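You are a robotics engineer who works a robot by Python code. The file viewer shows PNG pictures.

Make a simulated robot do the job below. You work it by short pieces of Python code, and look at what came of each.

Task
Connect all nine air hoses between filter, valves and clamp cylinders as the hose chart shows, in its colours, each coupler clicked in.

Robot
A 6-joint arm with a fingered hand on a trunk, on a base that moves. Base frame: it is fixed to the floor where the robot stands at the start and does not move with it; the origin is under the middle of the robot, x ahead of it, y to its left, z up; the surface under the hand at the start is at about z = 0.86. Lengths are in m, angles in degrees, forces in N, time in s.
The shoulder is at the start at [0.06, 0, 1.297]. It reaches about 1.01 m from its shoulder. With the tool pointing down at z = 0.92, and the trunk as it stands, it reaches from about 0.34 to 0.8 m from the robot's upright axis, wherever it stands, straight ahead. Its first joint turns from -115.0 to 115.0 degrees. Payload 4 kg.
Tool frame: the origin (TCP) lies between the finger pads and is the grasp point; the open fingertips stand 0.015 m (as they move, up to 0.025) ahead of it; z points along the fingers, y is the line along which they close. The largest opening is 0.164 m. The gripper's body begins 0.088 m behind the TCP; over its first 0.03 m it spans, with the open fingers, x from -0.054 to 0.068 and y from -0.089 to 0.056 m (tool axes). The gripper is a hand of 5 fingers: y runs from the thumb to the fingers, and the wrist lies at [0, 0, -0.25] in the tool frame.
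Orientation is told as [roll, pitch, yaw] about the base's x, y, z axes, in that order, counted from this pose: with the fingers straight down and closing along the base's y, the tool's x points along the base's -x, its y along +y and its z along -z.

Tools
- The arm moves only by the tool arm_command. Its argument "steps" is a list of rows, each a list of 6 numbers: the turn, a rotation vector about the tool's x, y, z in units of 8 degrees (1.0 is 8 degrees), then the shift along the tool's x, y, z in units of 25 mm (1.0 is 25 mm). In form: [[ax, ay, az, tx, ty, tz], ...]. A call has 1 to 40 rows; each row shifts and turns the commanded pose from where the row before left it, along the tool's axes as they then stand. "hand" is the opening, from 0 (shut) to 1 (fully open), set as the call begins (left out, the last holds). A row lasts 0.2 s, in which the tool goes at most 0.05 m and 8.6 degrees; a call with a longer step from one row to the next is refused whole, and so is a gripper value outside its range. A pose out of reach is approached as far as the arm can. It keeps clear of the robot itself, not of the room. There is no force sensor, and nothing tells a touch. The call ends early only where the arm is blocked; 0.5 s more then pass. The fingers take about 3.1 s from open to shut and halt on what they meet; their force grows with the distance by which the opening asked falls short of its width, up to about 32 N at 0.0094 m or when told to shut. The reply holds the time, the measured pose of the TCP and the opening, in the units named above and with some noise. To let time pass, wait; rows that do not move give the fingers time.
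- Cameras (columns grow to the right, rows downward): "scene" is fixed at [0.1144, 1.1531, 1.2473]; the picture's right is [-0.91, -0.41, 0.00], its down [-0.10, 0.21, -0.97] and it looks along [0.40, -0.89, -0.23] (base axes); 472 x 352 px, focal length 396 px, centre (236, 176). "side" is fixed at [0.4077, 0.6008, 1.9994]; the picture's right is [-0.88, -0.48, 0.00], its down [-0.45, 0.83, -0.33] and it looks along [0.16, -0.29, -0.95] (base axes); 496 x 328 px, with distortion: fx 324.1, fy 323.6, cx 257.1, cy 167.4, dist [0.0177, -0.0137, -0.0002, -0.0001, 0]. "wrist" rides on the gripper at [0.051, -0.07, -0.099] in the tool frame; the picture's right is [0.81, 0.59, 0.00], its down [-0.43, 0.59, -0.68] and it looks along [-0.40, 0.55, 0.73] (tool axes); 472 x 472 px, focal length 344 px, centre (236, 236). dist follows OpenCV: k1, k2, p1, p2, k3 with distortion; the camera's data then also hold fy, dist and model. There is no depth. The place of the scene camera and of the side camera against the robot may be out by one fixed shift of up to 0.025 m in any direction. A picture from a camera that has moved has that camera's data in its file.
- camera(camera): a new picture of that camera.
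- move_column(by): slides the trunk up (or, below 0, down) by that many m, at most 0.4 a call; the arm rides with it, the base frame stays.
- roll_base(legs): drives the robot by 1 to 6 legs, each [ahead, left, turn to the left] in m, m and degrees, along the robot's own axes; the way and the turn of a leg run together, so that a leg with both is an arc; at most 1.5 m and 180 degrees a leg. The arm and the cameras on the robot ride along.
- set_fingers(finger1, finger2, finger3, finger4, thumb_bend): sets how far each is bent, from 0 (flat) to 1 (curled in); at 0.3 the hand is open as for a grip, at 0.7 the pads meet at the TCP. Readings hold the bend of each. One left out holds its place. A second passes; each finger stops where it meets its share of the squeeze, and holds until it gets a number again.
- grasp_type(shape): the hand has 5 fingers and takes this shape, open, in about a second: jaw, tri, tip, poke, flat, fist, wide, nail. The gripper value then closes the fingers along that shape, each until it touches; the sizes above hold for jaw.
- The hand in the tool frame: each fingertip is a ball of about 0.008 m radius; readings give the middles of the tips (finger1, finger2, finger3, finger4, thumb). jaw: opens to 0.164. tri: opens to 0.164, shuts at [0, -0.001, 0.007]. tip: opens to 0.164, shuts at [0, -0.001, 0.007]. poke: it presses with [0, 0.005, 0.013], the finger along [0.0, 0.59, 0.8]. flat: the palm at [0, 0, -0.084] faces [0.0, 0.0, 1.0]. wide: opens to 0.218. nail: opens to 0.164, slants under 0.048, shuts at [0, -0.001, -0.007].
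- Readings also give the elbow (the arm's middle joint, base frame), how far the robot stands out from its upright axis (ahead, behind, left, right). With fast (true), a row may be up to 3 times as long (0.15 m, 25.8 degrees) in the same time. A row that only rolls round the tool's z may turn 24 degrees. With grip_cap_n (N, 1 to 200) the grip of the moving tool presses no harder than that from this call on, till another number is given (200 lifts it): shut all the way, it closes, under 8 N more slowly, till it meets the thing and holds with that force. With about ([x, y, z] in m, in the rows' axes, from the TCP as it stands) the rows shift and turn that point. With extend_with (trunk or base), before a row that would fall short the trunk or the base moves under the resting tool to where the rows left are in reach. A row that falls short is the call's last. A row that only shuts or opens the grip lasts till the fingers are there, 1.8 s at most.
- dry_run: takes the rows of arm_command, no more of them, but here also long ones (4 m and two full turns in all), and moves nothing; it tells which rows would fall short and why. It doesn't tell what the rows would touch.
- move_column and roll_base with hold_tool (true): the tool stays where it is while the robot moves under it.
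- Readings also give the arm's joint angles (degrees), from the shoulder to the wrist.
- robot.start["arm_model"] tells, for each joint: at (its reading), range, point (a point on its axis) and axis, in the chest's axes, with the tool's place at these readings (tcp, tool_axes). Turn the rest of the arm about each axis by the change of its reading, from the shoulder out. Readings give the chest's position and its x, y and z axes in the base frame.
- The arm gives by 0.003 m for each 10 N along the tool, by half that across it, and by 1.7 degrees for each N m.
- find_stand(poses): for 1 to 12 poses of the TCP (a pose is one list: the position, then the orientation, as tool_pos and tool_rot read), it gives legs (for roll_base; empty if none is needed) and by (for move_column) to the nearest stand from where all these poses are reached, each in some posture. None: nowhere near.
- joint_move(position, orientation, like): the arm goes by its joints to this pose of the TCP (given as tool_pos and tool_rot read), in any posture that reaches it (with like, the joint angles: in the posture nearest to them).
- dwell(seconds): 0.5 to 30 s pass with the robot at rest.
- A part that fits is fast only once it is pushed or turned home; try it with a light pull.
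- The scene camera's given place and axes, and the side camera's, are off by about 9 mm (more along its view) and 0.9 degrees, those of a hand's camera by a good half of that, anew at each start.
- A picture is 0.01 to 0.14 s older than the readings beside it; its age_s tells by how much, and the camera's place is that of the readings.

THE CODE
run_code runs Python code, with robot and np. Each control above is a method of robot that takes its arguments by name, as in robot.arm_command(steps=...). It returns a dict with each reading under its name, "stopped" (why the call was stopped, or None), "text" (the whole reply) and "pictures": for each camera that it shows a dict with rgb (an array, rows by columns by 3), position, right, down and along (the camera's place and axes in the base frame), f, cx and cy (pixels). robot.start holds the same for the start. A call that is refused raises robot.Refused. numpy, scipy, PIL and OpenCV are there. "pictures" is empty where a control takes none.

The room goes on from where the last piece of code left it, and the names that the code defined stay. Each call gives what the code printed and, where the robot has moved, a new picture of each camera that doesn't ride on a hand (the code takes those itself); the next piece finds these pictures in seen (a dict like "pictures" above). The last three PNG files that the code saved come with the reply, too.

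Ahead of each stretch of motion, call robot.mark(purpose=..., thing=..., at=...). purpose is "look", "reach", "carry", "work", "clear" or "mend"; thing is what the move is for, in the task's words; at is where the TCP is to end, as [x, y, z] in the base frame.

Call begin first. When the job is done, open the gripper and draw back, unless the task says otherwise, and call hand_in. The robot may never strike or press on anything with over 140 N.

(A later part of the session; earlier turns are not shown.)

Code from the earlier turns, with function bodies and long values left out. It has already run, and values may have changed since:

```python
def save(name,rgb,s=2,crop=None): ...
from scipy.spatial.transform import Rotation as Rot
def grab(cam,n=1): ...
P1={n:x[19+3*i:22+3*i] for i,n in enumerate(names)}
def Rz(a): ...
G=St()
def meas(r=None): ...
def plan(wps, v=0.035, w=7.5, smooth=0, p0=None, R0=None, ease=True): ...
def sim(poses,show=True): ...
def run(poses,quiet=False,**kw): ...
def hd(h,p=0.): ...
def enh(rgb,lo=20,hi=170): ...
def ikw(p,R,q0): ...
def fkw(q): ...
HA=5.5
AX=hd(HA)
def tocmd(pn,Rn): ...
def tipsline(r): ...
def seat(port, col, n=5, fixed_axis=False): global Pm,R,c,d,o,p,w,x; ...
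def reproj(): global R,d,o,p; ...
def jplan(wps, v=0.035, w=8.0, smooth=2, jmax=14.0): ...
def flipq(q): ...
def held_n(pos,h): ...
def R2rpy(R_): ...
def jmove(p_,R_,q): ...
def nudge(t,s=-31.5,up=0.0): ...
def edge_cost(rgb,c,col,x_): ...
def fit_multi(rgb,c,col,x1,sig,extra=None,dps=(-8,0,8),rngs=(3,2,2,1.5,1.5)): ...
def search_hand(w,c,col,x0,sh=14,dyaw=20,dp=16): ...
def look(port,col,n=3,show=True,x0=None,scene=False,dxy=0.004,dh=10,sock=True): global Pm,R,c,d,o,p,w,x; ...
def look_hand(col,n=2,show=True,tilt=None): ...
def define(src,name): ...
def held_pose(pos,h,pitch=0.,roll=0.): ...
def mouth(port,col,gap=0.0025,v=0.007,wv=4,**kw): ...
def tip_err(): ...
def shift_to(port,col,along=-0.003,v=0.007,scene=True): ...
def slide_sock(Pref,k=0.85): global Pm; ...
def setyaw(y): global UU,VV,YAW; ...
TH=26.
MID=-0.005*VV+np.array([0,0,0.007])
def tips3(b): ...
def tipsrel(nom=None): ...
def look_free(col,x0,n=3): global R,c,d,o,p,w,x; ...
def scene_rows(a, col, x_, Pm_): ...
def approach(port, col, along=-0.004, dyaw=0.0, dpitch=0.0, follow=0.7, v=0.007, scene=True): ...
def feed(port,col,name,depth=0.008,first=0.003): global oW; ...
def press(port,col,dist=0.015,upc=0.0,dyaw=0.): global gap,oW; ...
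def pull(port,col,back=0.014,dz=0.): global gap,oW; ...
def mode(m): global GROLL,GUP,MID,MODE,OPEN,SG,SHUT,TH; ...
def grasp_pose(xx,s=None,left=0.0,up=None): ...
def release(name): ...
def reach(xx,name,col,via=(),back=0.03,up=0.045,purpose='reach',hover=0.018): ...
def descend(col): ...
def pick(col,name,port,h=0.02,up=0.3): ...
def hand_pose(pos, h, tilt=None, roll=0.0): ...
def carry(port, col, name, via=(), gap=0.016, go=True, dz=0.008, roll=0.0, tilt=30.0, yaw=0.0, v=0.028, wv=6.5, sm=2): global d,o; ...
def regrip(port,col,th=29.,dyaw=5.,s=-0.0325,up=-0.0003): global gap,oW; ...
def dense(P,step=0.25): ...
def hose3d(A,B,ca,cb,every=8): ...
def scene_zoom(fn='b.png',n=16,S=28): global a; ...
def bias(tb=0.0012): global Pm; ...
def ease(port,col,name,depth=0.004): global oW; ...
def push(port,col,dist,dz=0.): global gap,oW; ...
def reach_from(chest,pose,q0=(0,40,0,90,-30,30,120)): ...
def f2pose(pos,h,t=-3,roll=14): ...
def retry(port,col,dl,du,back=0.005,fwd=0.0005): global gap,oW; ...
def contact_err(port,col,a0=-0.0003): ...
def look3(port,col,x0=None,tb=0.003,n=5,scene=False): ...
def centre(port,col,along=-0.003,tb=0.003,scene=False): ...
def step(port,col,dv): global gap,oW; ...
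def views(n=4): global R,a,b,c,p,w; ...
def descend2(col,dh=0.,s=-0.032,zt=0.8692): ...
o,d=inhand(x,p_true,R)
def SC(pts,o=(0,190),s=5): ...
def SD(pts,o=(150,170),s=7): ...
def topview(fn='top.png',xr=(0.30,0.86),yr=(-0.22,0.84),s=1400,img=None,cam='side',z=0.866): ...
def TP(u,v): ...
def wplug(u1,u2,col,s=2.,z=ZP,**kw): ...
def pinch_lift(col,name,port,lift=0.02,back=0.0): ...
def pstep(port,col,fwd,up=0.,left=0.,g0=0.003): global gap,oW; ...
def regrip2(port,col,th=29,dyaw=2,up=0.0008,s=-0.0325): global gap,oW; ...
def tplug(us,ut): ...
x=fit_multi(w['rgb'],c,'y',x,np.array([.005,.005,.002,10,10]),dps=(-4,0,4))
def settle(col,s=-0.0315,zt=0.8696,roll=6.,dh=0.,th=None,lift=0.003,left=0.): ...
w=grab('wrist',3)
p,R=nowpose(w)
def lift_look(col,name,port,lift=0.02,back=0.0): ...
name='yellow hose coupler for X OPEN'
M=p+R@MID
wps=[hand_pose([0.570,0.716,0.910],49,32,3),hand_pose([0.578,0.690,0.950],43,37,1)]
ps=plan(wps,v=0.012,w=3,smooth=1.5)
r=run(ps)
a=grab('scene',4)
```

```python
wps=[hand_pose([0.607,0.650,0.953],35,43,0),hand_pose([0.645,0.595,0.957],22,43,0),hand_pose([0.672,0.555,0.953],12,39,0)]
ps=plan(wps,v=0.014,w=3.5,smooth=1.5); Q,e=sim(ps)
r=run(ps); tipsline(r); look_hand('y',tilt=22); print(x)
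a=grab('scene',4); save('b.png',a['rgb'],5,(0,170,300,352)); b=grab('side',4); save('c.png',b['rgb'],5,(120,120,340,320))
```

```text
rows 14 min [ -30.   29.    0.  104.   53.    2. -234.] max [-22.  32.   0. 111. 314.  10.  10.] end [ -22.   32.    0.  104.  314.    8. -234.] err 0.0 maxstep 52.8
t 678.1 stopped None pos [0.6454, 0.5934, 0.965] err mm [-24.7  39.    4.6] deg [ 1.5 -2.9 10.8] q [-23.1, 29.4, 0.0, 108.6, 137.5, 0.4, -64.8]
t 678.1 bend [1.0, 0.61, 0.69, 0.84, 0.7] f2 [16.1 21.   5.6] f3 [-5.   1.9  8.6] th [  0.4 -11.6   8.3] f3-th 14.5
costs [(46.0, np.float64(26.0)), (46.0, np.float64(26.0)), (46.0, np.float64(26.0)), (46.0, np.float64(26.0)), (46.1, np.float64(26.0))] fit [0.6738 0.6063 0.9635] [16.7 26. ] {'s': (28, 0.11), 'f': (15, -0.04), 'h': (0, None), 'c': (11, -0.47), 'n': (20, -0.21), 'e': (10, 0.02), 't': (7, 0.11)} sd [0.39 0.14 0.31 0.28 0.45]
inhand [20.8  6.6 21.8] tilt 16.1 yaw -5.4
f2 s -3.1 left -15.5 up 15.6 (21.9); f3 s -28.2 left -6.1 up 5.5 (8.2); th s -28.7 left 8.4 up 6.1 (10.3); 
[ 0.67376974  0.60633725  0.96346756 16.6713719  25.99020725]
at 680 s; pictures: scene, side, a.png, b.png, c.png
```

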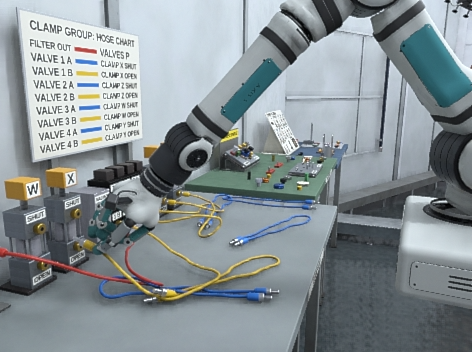

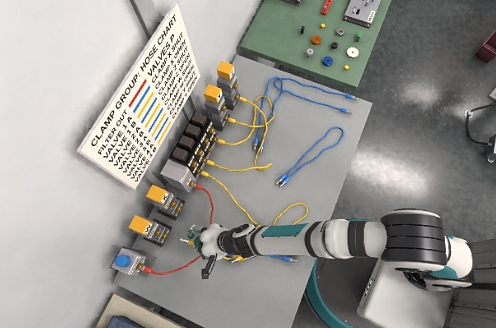

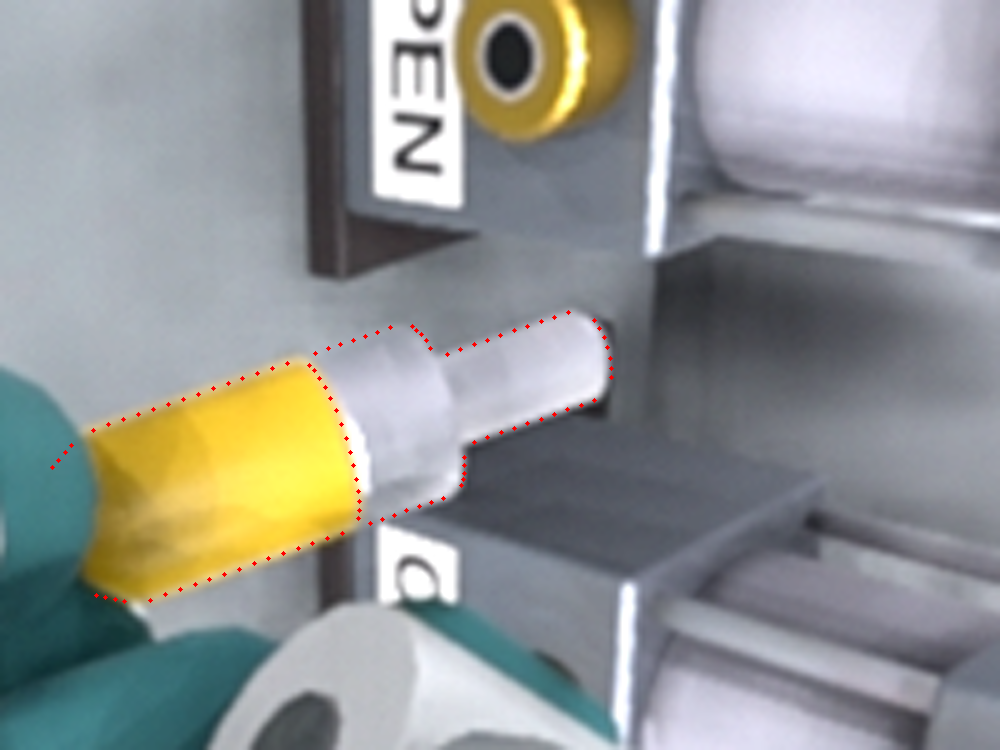

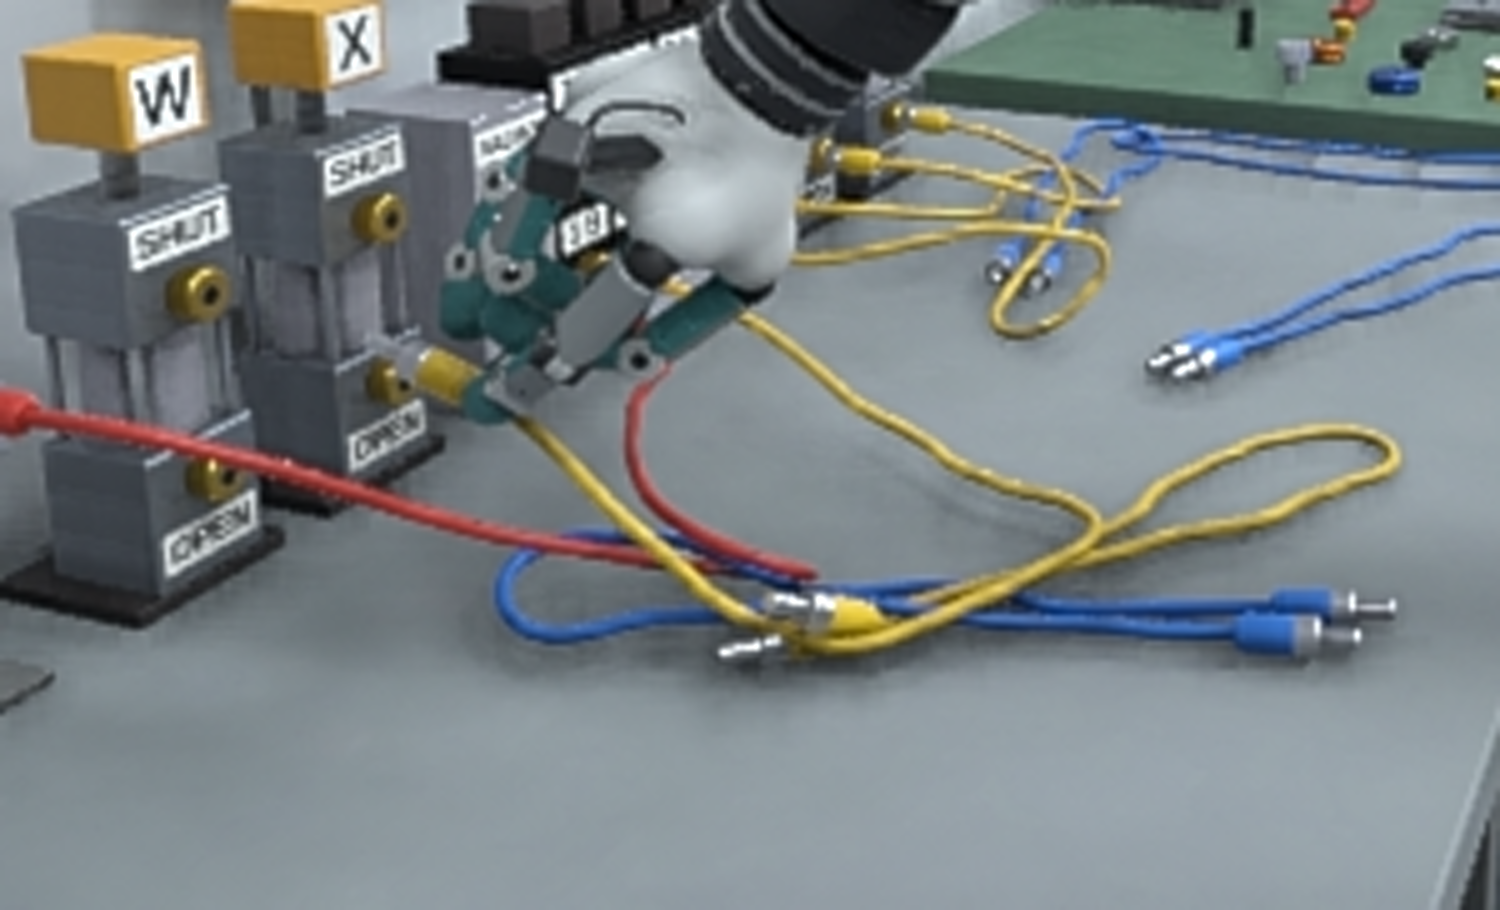

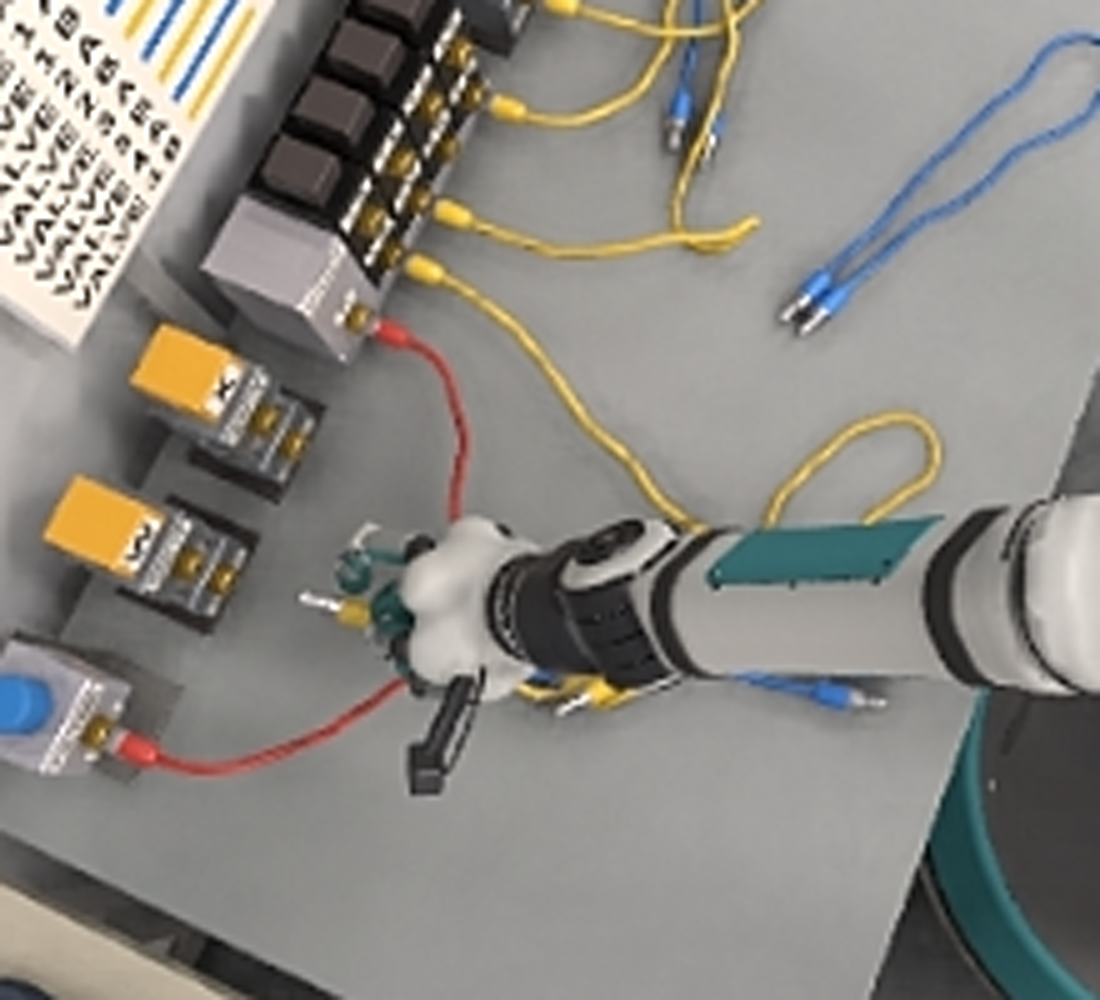

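```python
print(G.last['text'][:900])
for k,(pp,RR) in enumerate(ps): print(k,((pp-p)*1e3).round(1),np.degrees(Rot.from_matrix(RR@R.T).as_rotvec()).round(1),Q[k].round(0))
```

```text
clock: 678.1
tool_pos: [0.6454, 0.5934, 0.965]
tool_rot: [15.0, 39.9, -133.9]
gripper_width: 0.0466
shape: fingers
bend: [1.0, 0.61, 0.69, 0.84, 0.7]
fingertips: [[-0.0193, 0.0064, -0.0473], [0.0161, 0.021, 0.0056], [-0.005, 0.0019, 0.0086], [0.0117, 0.0034, -0.0161], [0.0004, -0.0116, 0.0083]]
joint angles: [-23.1, 29.4, 0.0, 108.6, 137.5, 0.4, -64.8]
elbow: [0.2164, 0.4109, 1.4278]
out of reach, approached as far as the arm can: row 10 (row 10: joint 4 at its end (1 is at the shoulder); short by 0.005 m and 2.0 degrees)
joints allow a turn about the tool's z of: [260.0, -180.0]
trunk travel left (down, up): [-0.665, 0.325]
robot x, y, heading: [-0.0344, 0.3295, 0.2]
stands out: [0.722, 0.317, 0.349, 0.308]
chest position: [-0.0339, 0.326, 1.1374]
chest axes: [[1.0, 0.0013, -0.0016], [-0.0013, 1.0, -0.0015], [0.0016, 0.0015, 1.0]]
0 [-66.   90.9  -7.2] [-2.3  4.1 19.4] [-30.  30.   0. 107.  53.  10.  10.]
1 [-59.4  81.4  -6.6] [-1.8  2.8 17.5] [-29.  29.   0. 108.  62.   9.   1.]
2 [-51.9  70.7  -5.8] [-1.1  1.3 15.4] [-28.  29.   0. 109.  78.   7. -14.]
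3 [-44.5  60.1  -5.1] [-0.5 -0.1 13.2] [-27.  29.   0. 110. 101.   6. -35.]
4 [-37.   49.3  -4.3] [-0.2 -0.9 10.9] [-27.  29.   0. 111. 117.   5. -50.]
5 [-29.4  38.4  -3.5] [-0.2 -1.   8.3] [-26.  29.   0. 111. 125.   4. -57.]
6 [-21.9  27.6  -2.7] [-0.2 -1.   5.7] [-25.  29.   0. 110. 137.   3. -67.]
7 [-14.4  16.7  -1.9] [-0.2 -1.   3.1] [-25.  29.   0. 110. 158.   2. -87.]
8 [-6.9  5.8 -1.2] [-0.3 -0.9  0.5] [ -24.   29.    0.  109.  195.    2. -123.]
9 [ 0.6 -5.  -1.2] [-0.4 -0.4 -2.1] [ -24.   30.    0.  108.  248.    2. -174.]
10 [  8.1 -15.8  -2.2] [-0.8  0.6 -4.9] [ -23.   30.    0.  107.  290.    3. -214.]
11 [ 15.6 -26.6  -3.3] [-1.1  1.6 -7.6] [ -22.   31.    0.  106.  305.    6. -228.]
12 [ 22.2 -36.2  -4.2] [ -1.4   2.6 -10. ] [ -22.   32.    0.  104.  312.    8. -233.]
13 [ 24.7 -39.8  -4.5] [ -1.6   2.9 -10.9] [ -22.   32.    0.  104.  314.    8. -234.]
at 680 s; pictures: none, as the robot has not moved
```

```python
G.p,G.R=p-np.array([0.002,0.0005,0]),R.copy()
pn,Rn=hand_pose([0.684,0.543,0.936],11,34,0)
ps=jplan([(pn,Rn,0.009)],w=3,smooth=1.5,jmax=13); Q,e=sim(ps); print(np.array([a_[0] for a_ in ps]).round(3)[::2]); print(Q[:,4:].round(0))
assert np.abs(Q[:,4]).max()<150
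r=run(ps); tipsline(r); look_hand('y',tilt=20); print(x)
a=grab('scene',4); save('b.png',a['rgb'],5,(0,170,300,352))
```

```text
rows 19 qmin [-23.  30.  98. -22.   1. -91.] qmax [-20.  35. 108. 164.  13. 101.] LIMIT zmin 0.942 zmax 0.973
Traceback (most recent call last):
  File "code327", line 3, in <module>
    ps=jplan([(pn,Rn,0.009)],w=3,smooth=1.5,jmax=13); Q,e=sim(ps); print(np.array([a_[0] for a_ in ps]).round(3)[::2]); print(Q[:,4:].round(0))
  File "code52", line 37, in jplan
    if lim.any(): raise RuntimeError('joint limit')
                  ^^^^^^^^^^^^^^^^^^^^^^^^^^^^^^^^^
RuntimeError: joint limit
at 680 s; pictures: none, as the robot has not moved
```

```python
q0=np.array(G.last['joint angles'],float); q1=ikw(pn,Rn,np.array([-20,35,0,98,-20,13,100.]))[0]; print(q1.round(1))
pa,Ra=fkw(q0); print((G.p-pa)*1e3,np.degrees(Rot.from_matrix(G.R@Ra.T).as_rotvec()))
dp_=G.p-pa; dr_=Rot.from_matrix(G.R@Ra.T).as_rotvec(); N=15; ps=[]
for k in range(1,N+1):
    t=k/N; ts=t*t*(3-2*t)*0.5+t*0.5; q=q0+(q1-q0)*ts
    t5=np.clip(t*1.25,0,1); q[4]=q0[4]+(q1[4]-q0[4])*t5; q[6]=(q0[4]+q0[6])+((q1[4]+q1[6])-(q0[4]+q0[6]))*ts-q[4]
    q[5]=2.0*min(1,k/2)+(q1[5]-2.0)*np.clip((t-0.35)/0.65,0,1)
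    pp,RR=fkw(q); RR=Rot.from_rotvec(dr_*(1-t)).as_matrix()@RR
    Mk=(G.p+G.R@MID)*(1-ts)+(pn+Rn@MID)*ts+[0,0,0.006*np.sin(np.pi*ts)]
    ps.append((Mk-RR@MID,RR))
ps[-1]=(pn,Rn); Q,e=sim(ps); print(Q[:,4:].round(0).T)
```

```text
[-20.1  35.4   0.   98.4 -22.4  13.5 101.5]
[-1.05116195  2.52591823 -1.14650216] [-0.05584856 -0.00716901  0.08321413]
rows 15 min [-23.  30.   0.  98. -23.   1. -67.] max [-19.  35.   0. 109. 139.  13. 101.] end [-20.  35.   0.  98. -22.  13. 101.] err 0.0 maxstep 19.6
[[139. 123. 114. 107. 103.  85.  66.  48.  30.  13.  -5. -23. -23. -23. -22.]
 [  1.   3.   3.   3.   3.   4.   5.   6.   7.   8.   8.   9.  11.  12.  13.]
 [-67. -51. -42. -34. -29. -12.   8.  26.  44.  63.  81. 101. 101. 101. 101.]]
at 680 s; pictures: none, as the robot has not moved
```

```python
_run0=run
def run(poses,quiet=False,**kw):
    Q_,e_=sim(poses,show=False)
    if np.abs(Q_[:,4]).max()>163 or np.abs(Q_[:,5]).max()>80.5 or np.abs(Q_[:,6]).max()>172 or e_>0.1: raise RuntimeError('path leaves the joint ranges: %s'%np.abs(Q_).max(0).round(0))
    r=_run0(poses,quiet=quiet,**kw)
    if 'out of reach' in r['text']:
        print(r['text']); G.p,G.R=meas(r)
    return r
r=run(ps); tipsline(r); look_hand('y',tilt=20); print(x)
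a=grab('scene',4); save('b.png',a['rgb'],5,(0,170,300,352))
```

```text
t 683.6 stopped None pos [0.6858, 0.5438, 0.9431] err mm [ 3.1  1.2 -0.4] deg [ 0.2  0.1 -0.1] q [-19.8, 35.4, 0.0, 98.3, -21.0, 13.5, 100.1]
t 683.6 bend [1.0, 0.61, 0.69, 0.84, 0.7] f2 [16.1 21.   5.6] f3 [-5.   1.9  8.6] th [  0.4 -11.6   8.3] f3-th 14.5
costs [(47.9, np.float64(13.9)), (47.9, np.float64(13.9)), (47.9, np.float64(13.9)), (48.1, np.float64(13.9)), (50.3, np.float64(13.7))] fit [0.7171 0.5483 0.9338] [ 3.3 13.9] {'s': (28, 0.05), 'f': (15, 0.02), 'h': (1, -0.05), 'c': (13, -0.28), 'n': (19, -0.2), 'e': (10, -0.13), 't': (7, 0.11)} sd [0.32 0.23 0.38 0.26 0.42]
inhand [19.4  8.1 25. ] tilt 19.9 yaw -7.4
f2 s -4.1 left -14.0 up 18.5 (23.2); f3 s -28.8 left -5.4 up 6.9 (8.7); th s -29.8 left 9.1 up 7.5 (11.8); 
[ 0.71707689  0.54832703  0.93379106  3.30255242 13.87205523]
at 684 s; pictures: scene, side, a.png, b.png
```

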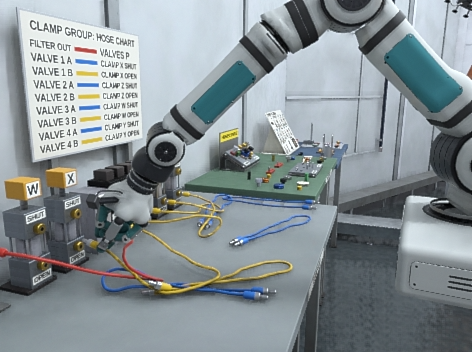

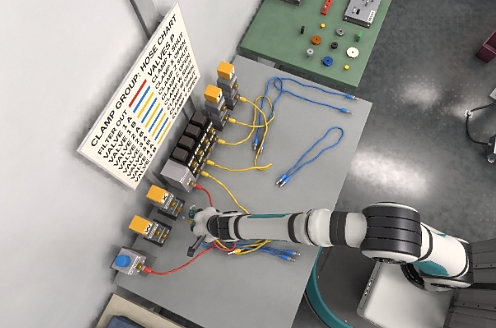

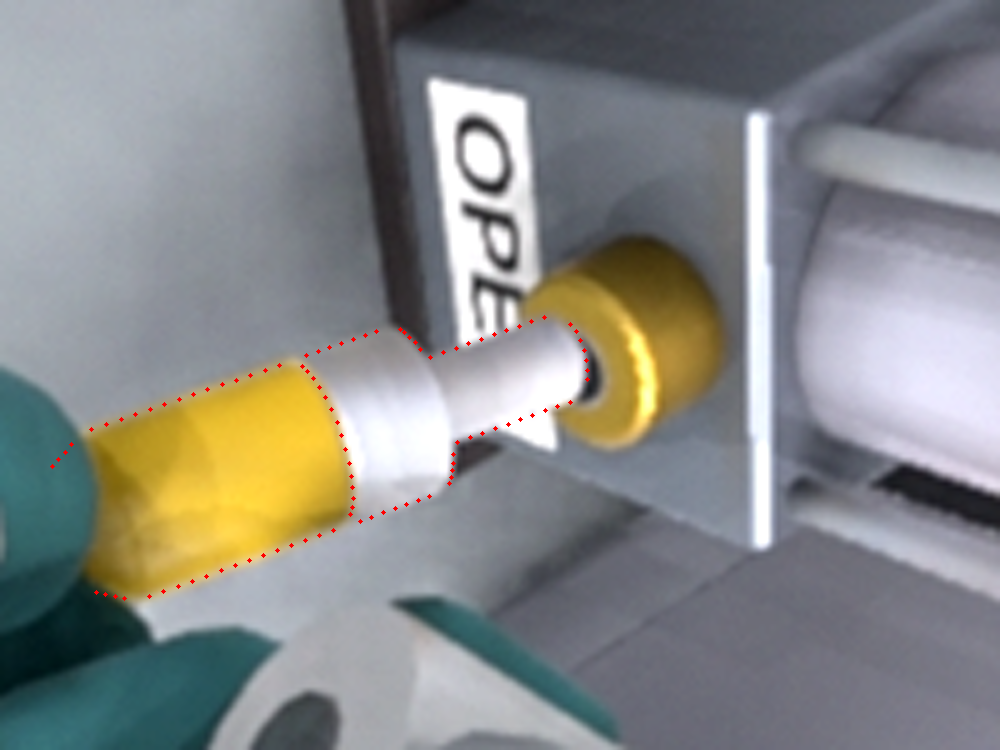

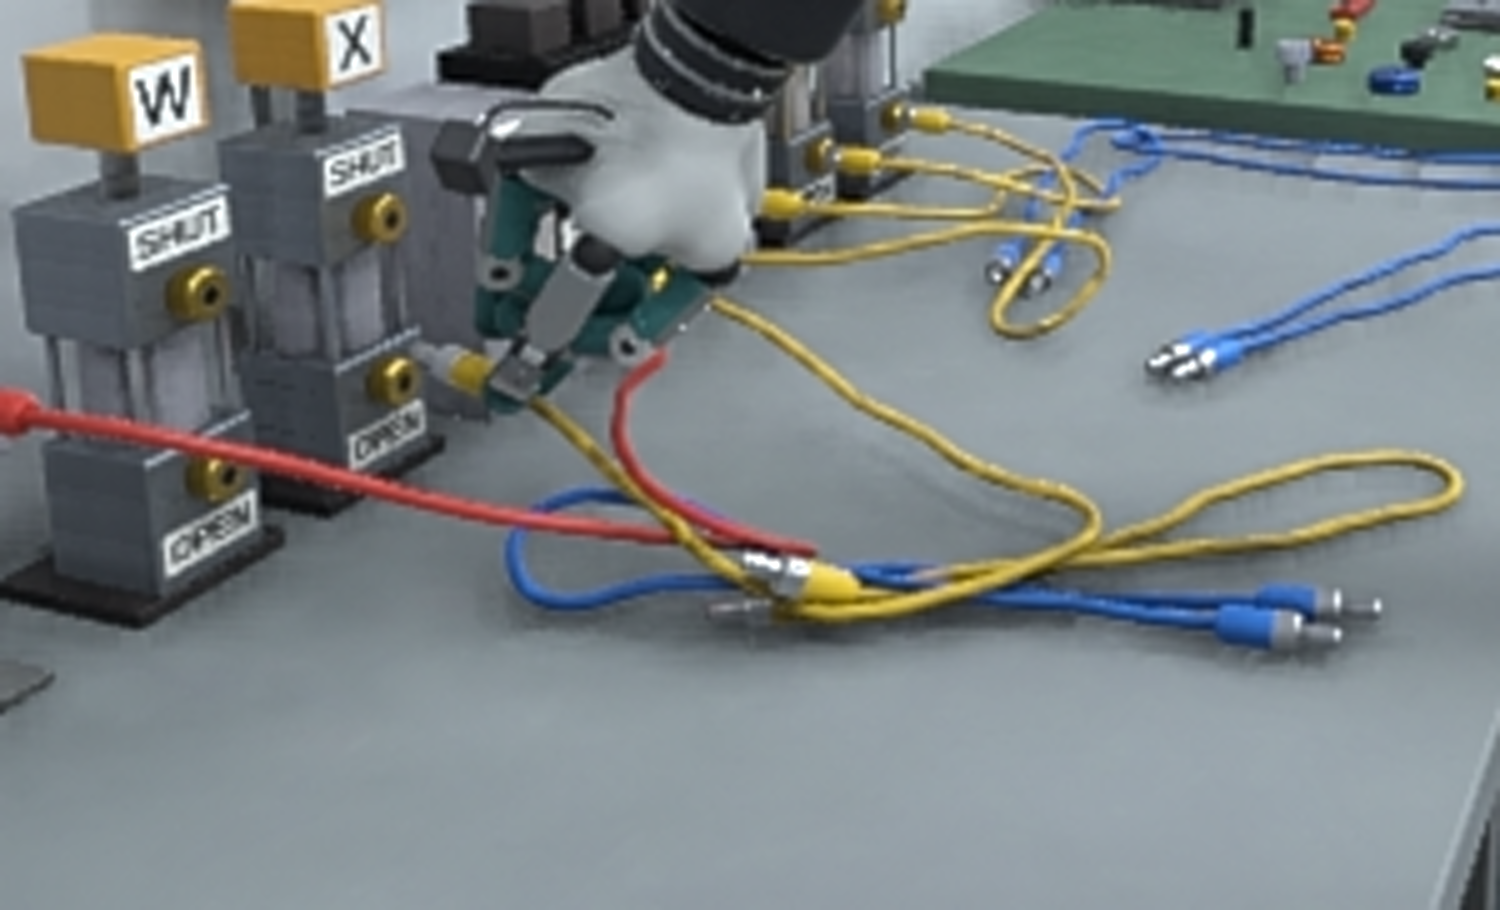

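```python
Pm=P1['XO'].copy(); port='XO'
approach('XO','y',along=-0.012,dyaw=2.,dpitch=-8,follow=1.3,v=0.008)
```

```text
rows 6 min [-20.  36.   0.  90. -18.  15.  76.] max [-16.  41.   0.  98.  -1.  24.  96.] end [-16.  41.   0.  90.  -1.  24.  76.] err 0.0 maxstep 6.6
t 685.3 stopped None pos [0.7043, 0.5165, 0.922] err mm [ 2.5  0.4 -1.9] deg [-0.2  0.  -0.2] q [-15.7, 40.7, 0.0, 89.4, -1.5, 23.7, 76.6]
t 685.3 bend [1.0, 0.61, 0.69, 0.84, 0.7] f2 [16.1 21.   5.6] f3 [-5.   1.9  8.6] th [  0.4 -11.6   8.3] f3-th 14.5
costs [(46.5, np.float64(-0.6)), (46.5, np.float64(-0.6)), (46.5, np.float64(-0.6)), (46.5, np.float64(-0.6)), (46.5, np.float64(-0.6))] fit [0.7335 0.5206 0.9073] [-0.5 -0.6] {'s': (28, 0.05), 'f': (15, -0.06), 'h': (0, None), 'c': (14, -0.48), 'n': (17, -0.03), 'e': (6, -0.07), 't': (7, 0.04)} sd [0.28 0.25 0.44 0.2  0.35]
inhand [17.1  9.2 26.5] tilt 26.6 yaw -13.2
f2 s -4.1 left -12.8 up 19.9 (23.6); f3 s -28.1 left -6.4 up 5.6 (8.5); th s -30.7 left 7.8 up 6.3 (10.0); 
sock [0.7704 0.5292 0.9088] d [ 0.8 -0.3 -1.3] {'o': (12, -0.05), 'r': (14, 0.34), 'd': (24, 0.17)} sd [0.24 0.13 0.26]
  vs map [ 0.6  2.5 -1.3]
tip-sock along,left,up mm [-13.7  -7.5  -1.7] yaw -6.0 pitch -0.6
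entry err [-13.6  -7.4  -1.9]
at 686 s; pictures: scene, side, a.png
```

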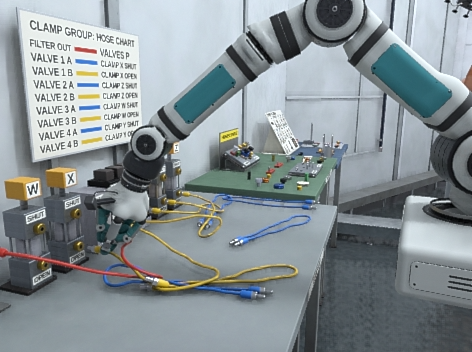

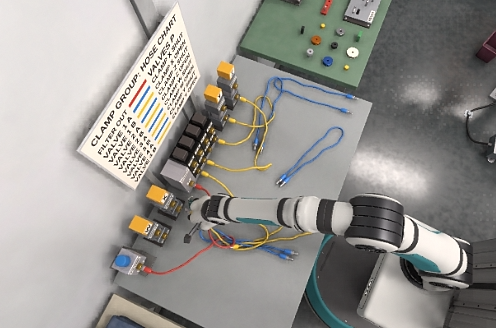

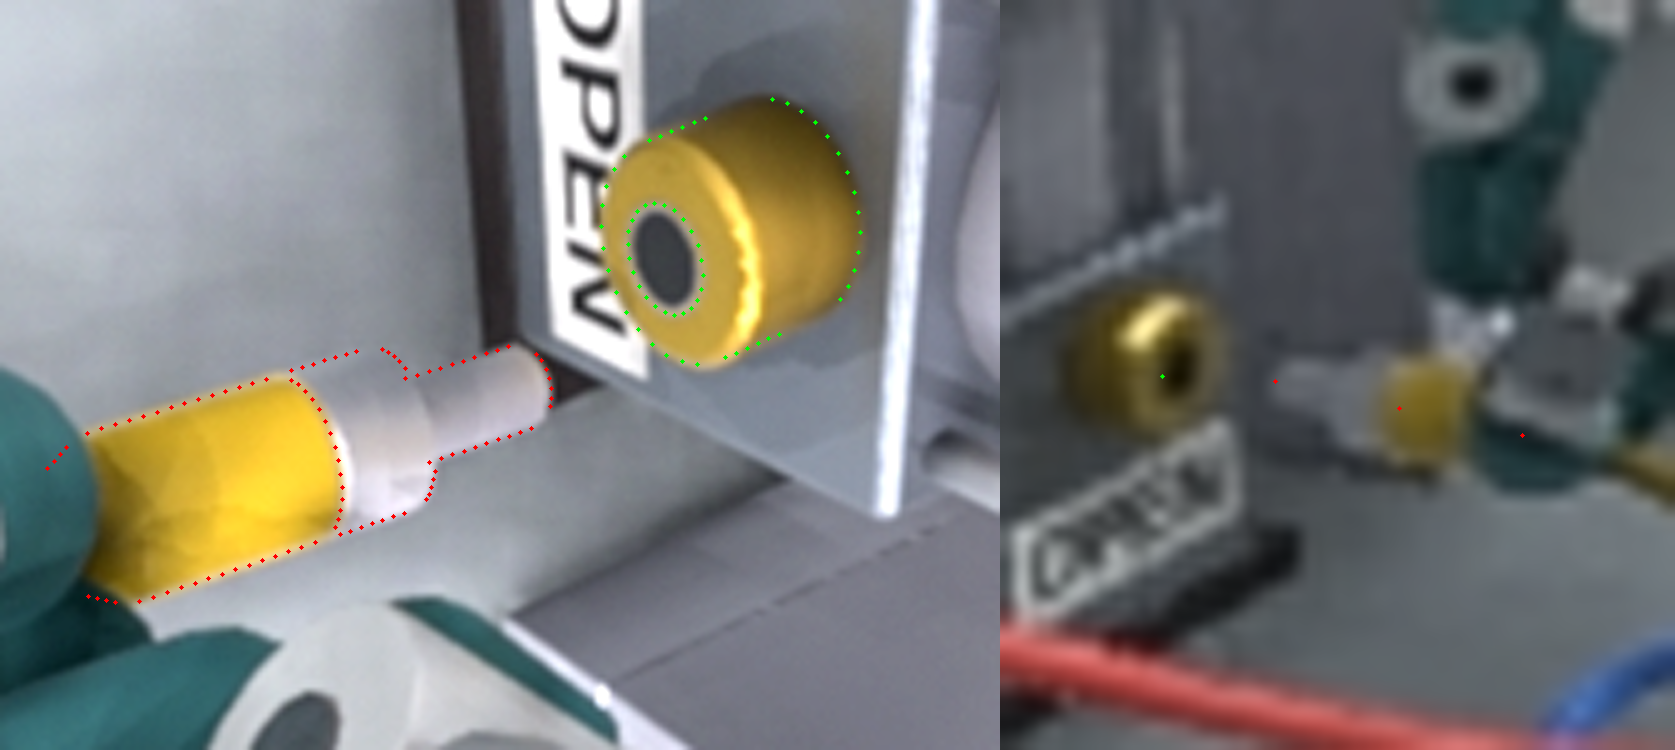

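```python
approach('XO','y',along=-0.004,dyaw=6.,dpitch=0,follow=0.75,v=0.006); bias(); scene_zoom()
```

```text
rows 3 min [-16.  41.   0.  87.   2.  24.  63.] max [-15.  42.   0.  89.   6.  25.  71.] end [-15.  42.   0.  87.   6.  25.  63.] err 0.0 maxstep 7.0
t 686.4 stopped None pos [0.7143, 0.5196, 0.9258] err mm [ 3.3 -0.9 -0. ] deg [ 0.  -0.  -0.1] q [-14.7, 41.8, 0.0, 86.8, 6.7, 25.3, 62.8]
t 686.4 bend [1.0, 0.61, 0.69, 0.84, 0.7] f2 [16.1 21.   5.6] f3 [-5.   1.9  8.6] th [  0.4 -11.6   8.3] f3-th 14.5
costs [(51.3, np.float64(-0.1)), (51.3, np.float64(-0.1)), (51.6, np.float64(-0.1)), (56.3, np.float64(3.9)), (75.1, np.float64(-6.7))] fit [0.7422 0.5273 0.9115] [ 4.9 -0.1] {'s': (28, 0.1), 'f': (15, 0.1), 'h': (0, None), 'c': (14, -0.33), 'n': (18, -0.15), 'e': (10, -0.27), 't': (7, 0.14)} sd [0.3  0.22 0.44 0.21 0.35]
inhand [17.3  9.2 25.7] tilt 25.9 yaw -13.9
f2 s -3.5 left -12.8 up 19.2 (23.1); f3 s -27.7 left -6.8 up 5.1 (8.5); th s -30.5 left 7.5 up 5.8 (9.5); 
sock [0.7718 0.5278 0.9085] d [ 1.1 -0.7 -1.5] {'o': (12, -0.21), 'r': (9, 0.27), 'd': (17, 0.01)} sd [0.29 0.15 0.32]
  vs map [ 1.9  1.1 -1.5]
tip-sock along,left,up mm [-5.6  2.1  3. ] yaw -0.6 pitch -0.1
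entry err [-4.7  1.5  1.9]
biased err [-4.1  1.   1. ]
at 688 s; pictures: scene, side, a.png, b.png
```

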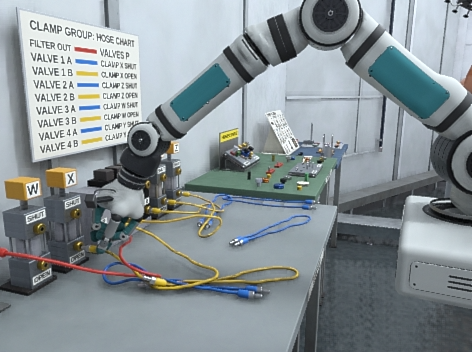

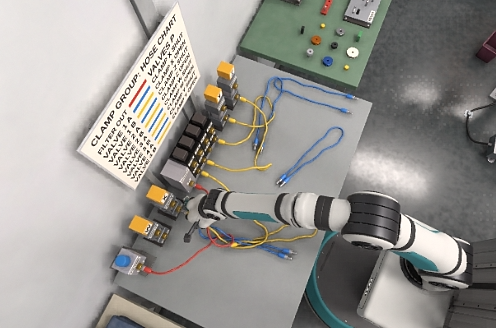

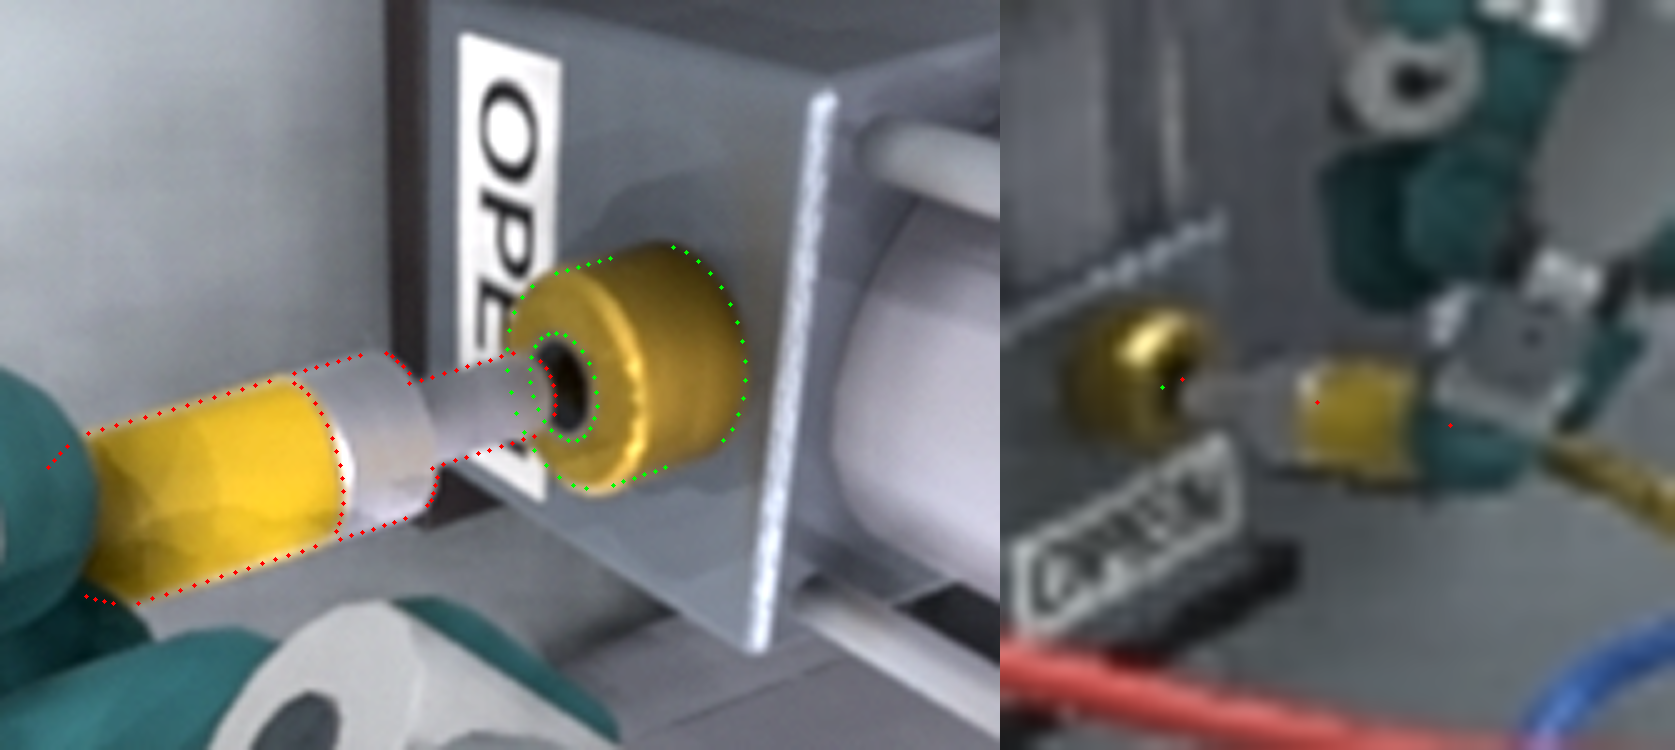

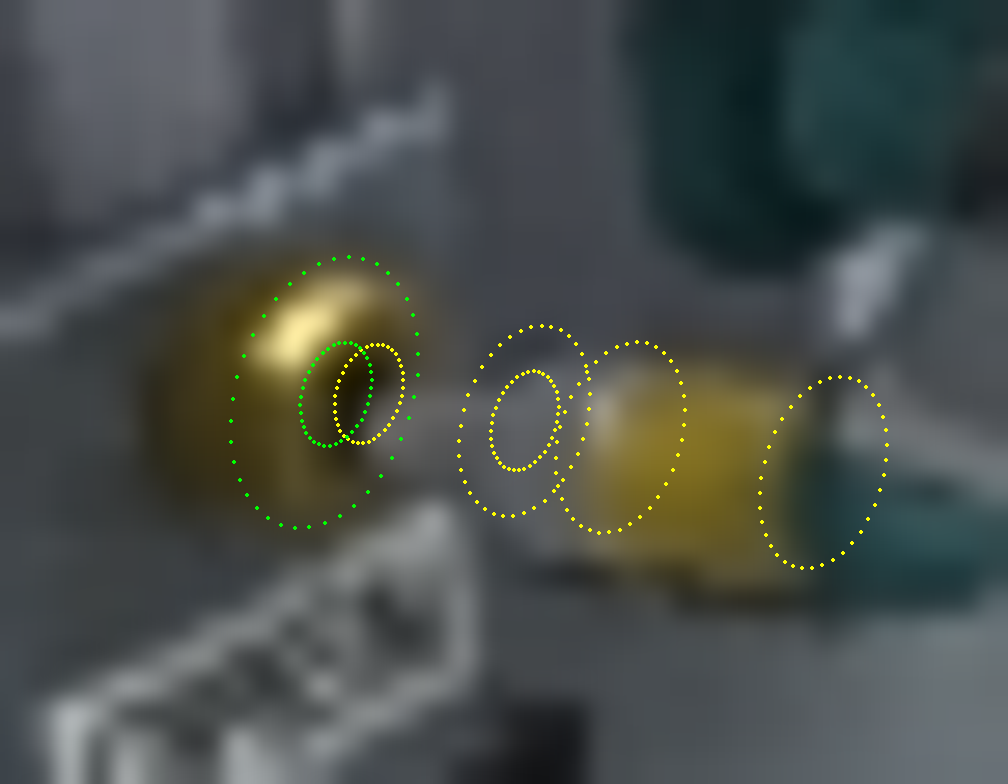

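```python
bias(0.0019); g,im=ease('XO','y',name,0.005); scene_zoom()
```

```text
biased err [-3.   0.2 -0.4]
t 688.8 stopped None pos [0.7228, 0.5216, 0.9257] err mm [ 3.8  0.6 -0.5] deg [ 0.1 -0.2 -0.2] q [-14.5, 43.0, 0.0, 84.8, 6.6, 26.2, 62.8]
t 688.8 bend [1.0, 0.61, 0.69, 0.84, 0.7] f2 [16.1 21.   5.6] f3 [-4.4  0.8  9.2] th [ 0.2 -9.3  7.4] f3-th 11.2
SEAT XO collar gap 13.6 mm yaw -6.6 pitch 5.4 sock in tool [31.1 20.3 36.5] plug in tool [15.1  6.1 28.1] n 55
f2 s 2.3 left -13.9 up 23.1 (26.9); f3 s -23.6 left -9.5 up 10.8 (14.4); th s -26.8 left 1.0 up 13.0 (13.0);
at 689 s; pictures: scene, side, a.png, b.png
```

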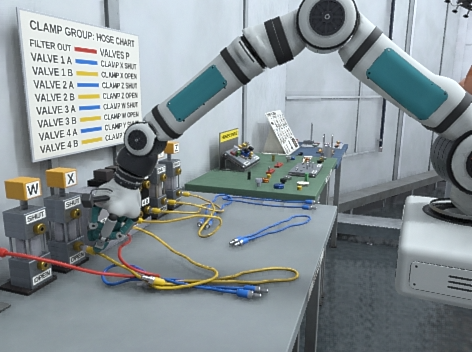

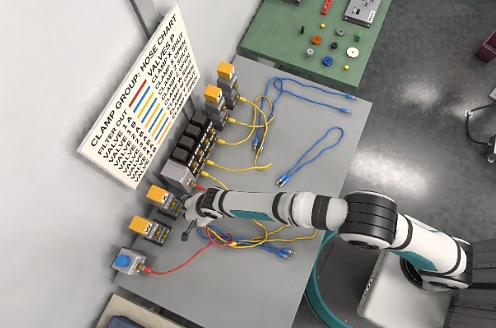

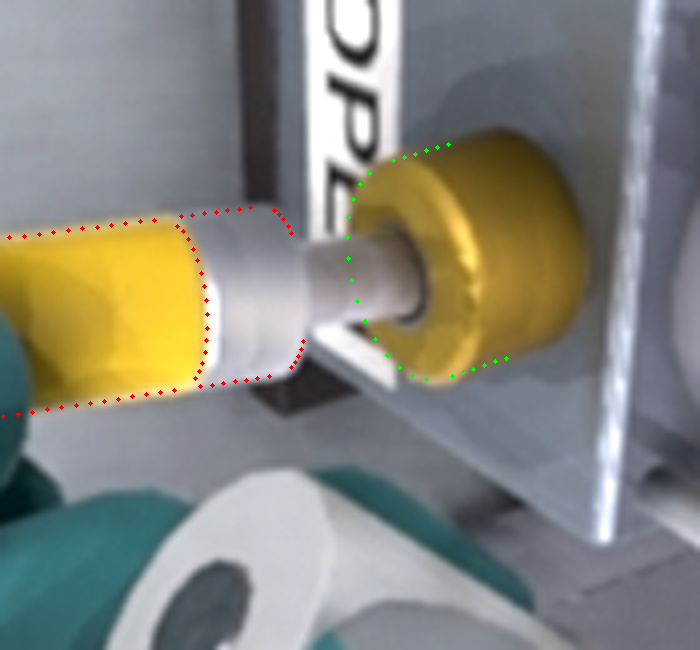

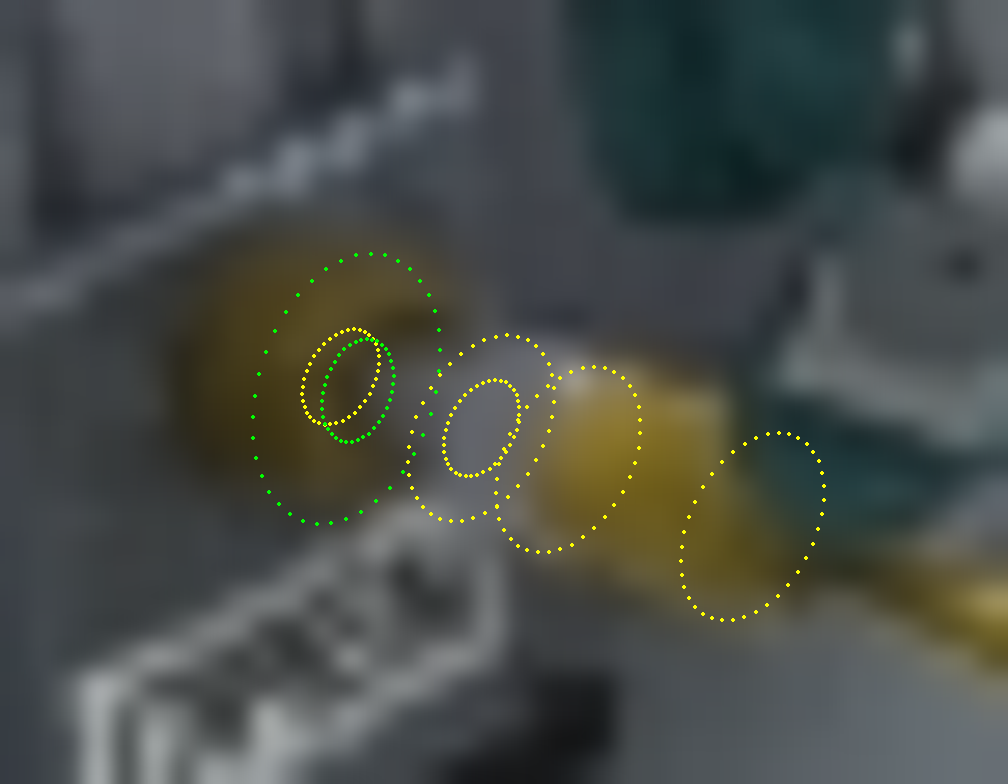

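```python
robot.mark(purpose='mend',thing=name,at=[float(v) for v in x[:3]-0.031*hd(*x[3:])])
xs0=x.copy(); dd=hd(*x[3:]); Mn=x[:3]-0.0315*dd+[0,0,-0.0015]
r=robot.set_fingers(finger3=0.662,thumb_bend=0.667); G.last=r; tipsline(r)
pn,Rn=tocmd(*hand_pose(Mn,7.,31)); print('move',(Rz(HA).T@(pn-G.p)*1e3).round(1))
oW=(p+R@o,R@d)
r=run(plan([(pn+[0,0,0.012],Rn,0.006),(pn,Rn,0.005)],w=5,smooth=0.5)); tipsline(r); reproj(); gap,im=seat('XO','y'); scene_zoom(); save('c.png',enh(w['rgb'],5,200),4,(110,90,390,290))
```

```text
t 690.3 bend [1.0, 0.61, 0.6, 0.84, 0.66] f2 [16.1 21.   5.6] f3 [-14.3  19.6  12. ] th [  0.6 -14.5   6.9] f3-th 37.6
move [ -5.6   8.9 -14.9]
t 691.8 stopped None pos [0.7161, 0.5286, 0.911] err mm [ 3.5 -0.8 -0.2] deg [ 0.4 -0.3 -0.2] q [-18.3, 42.4, 0.0, 90.2, -19.7, 17.6, 100.7]
t 691.8 bend [1.0, 0.61, 0.66, 0.84, 0.66] f2 [16.1 21.   5.6] f3 [-9.6 12.9  7.2] th [  0.2 -16.3   6.5] f3-th 30.8
SEAT XO collar gap 12.9 mm yaw -5.8 pitch 5.7 sock in tool [41.4 22.  30.1] plug in tool [23.5 12.1 20.9] n 46
f2 s -9.1 left -12.0 up 12.0 (16.9); f3 s -32.5 left -15.2 up -1.0 (15.2); th s -36.4 left 15.4 up -0.2 (15.4);
at 692 s; pictures: scene, side, a.png, b.png, c.png
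```

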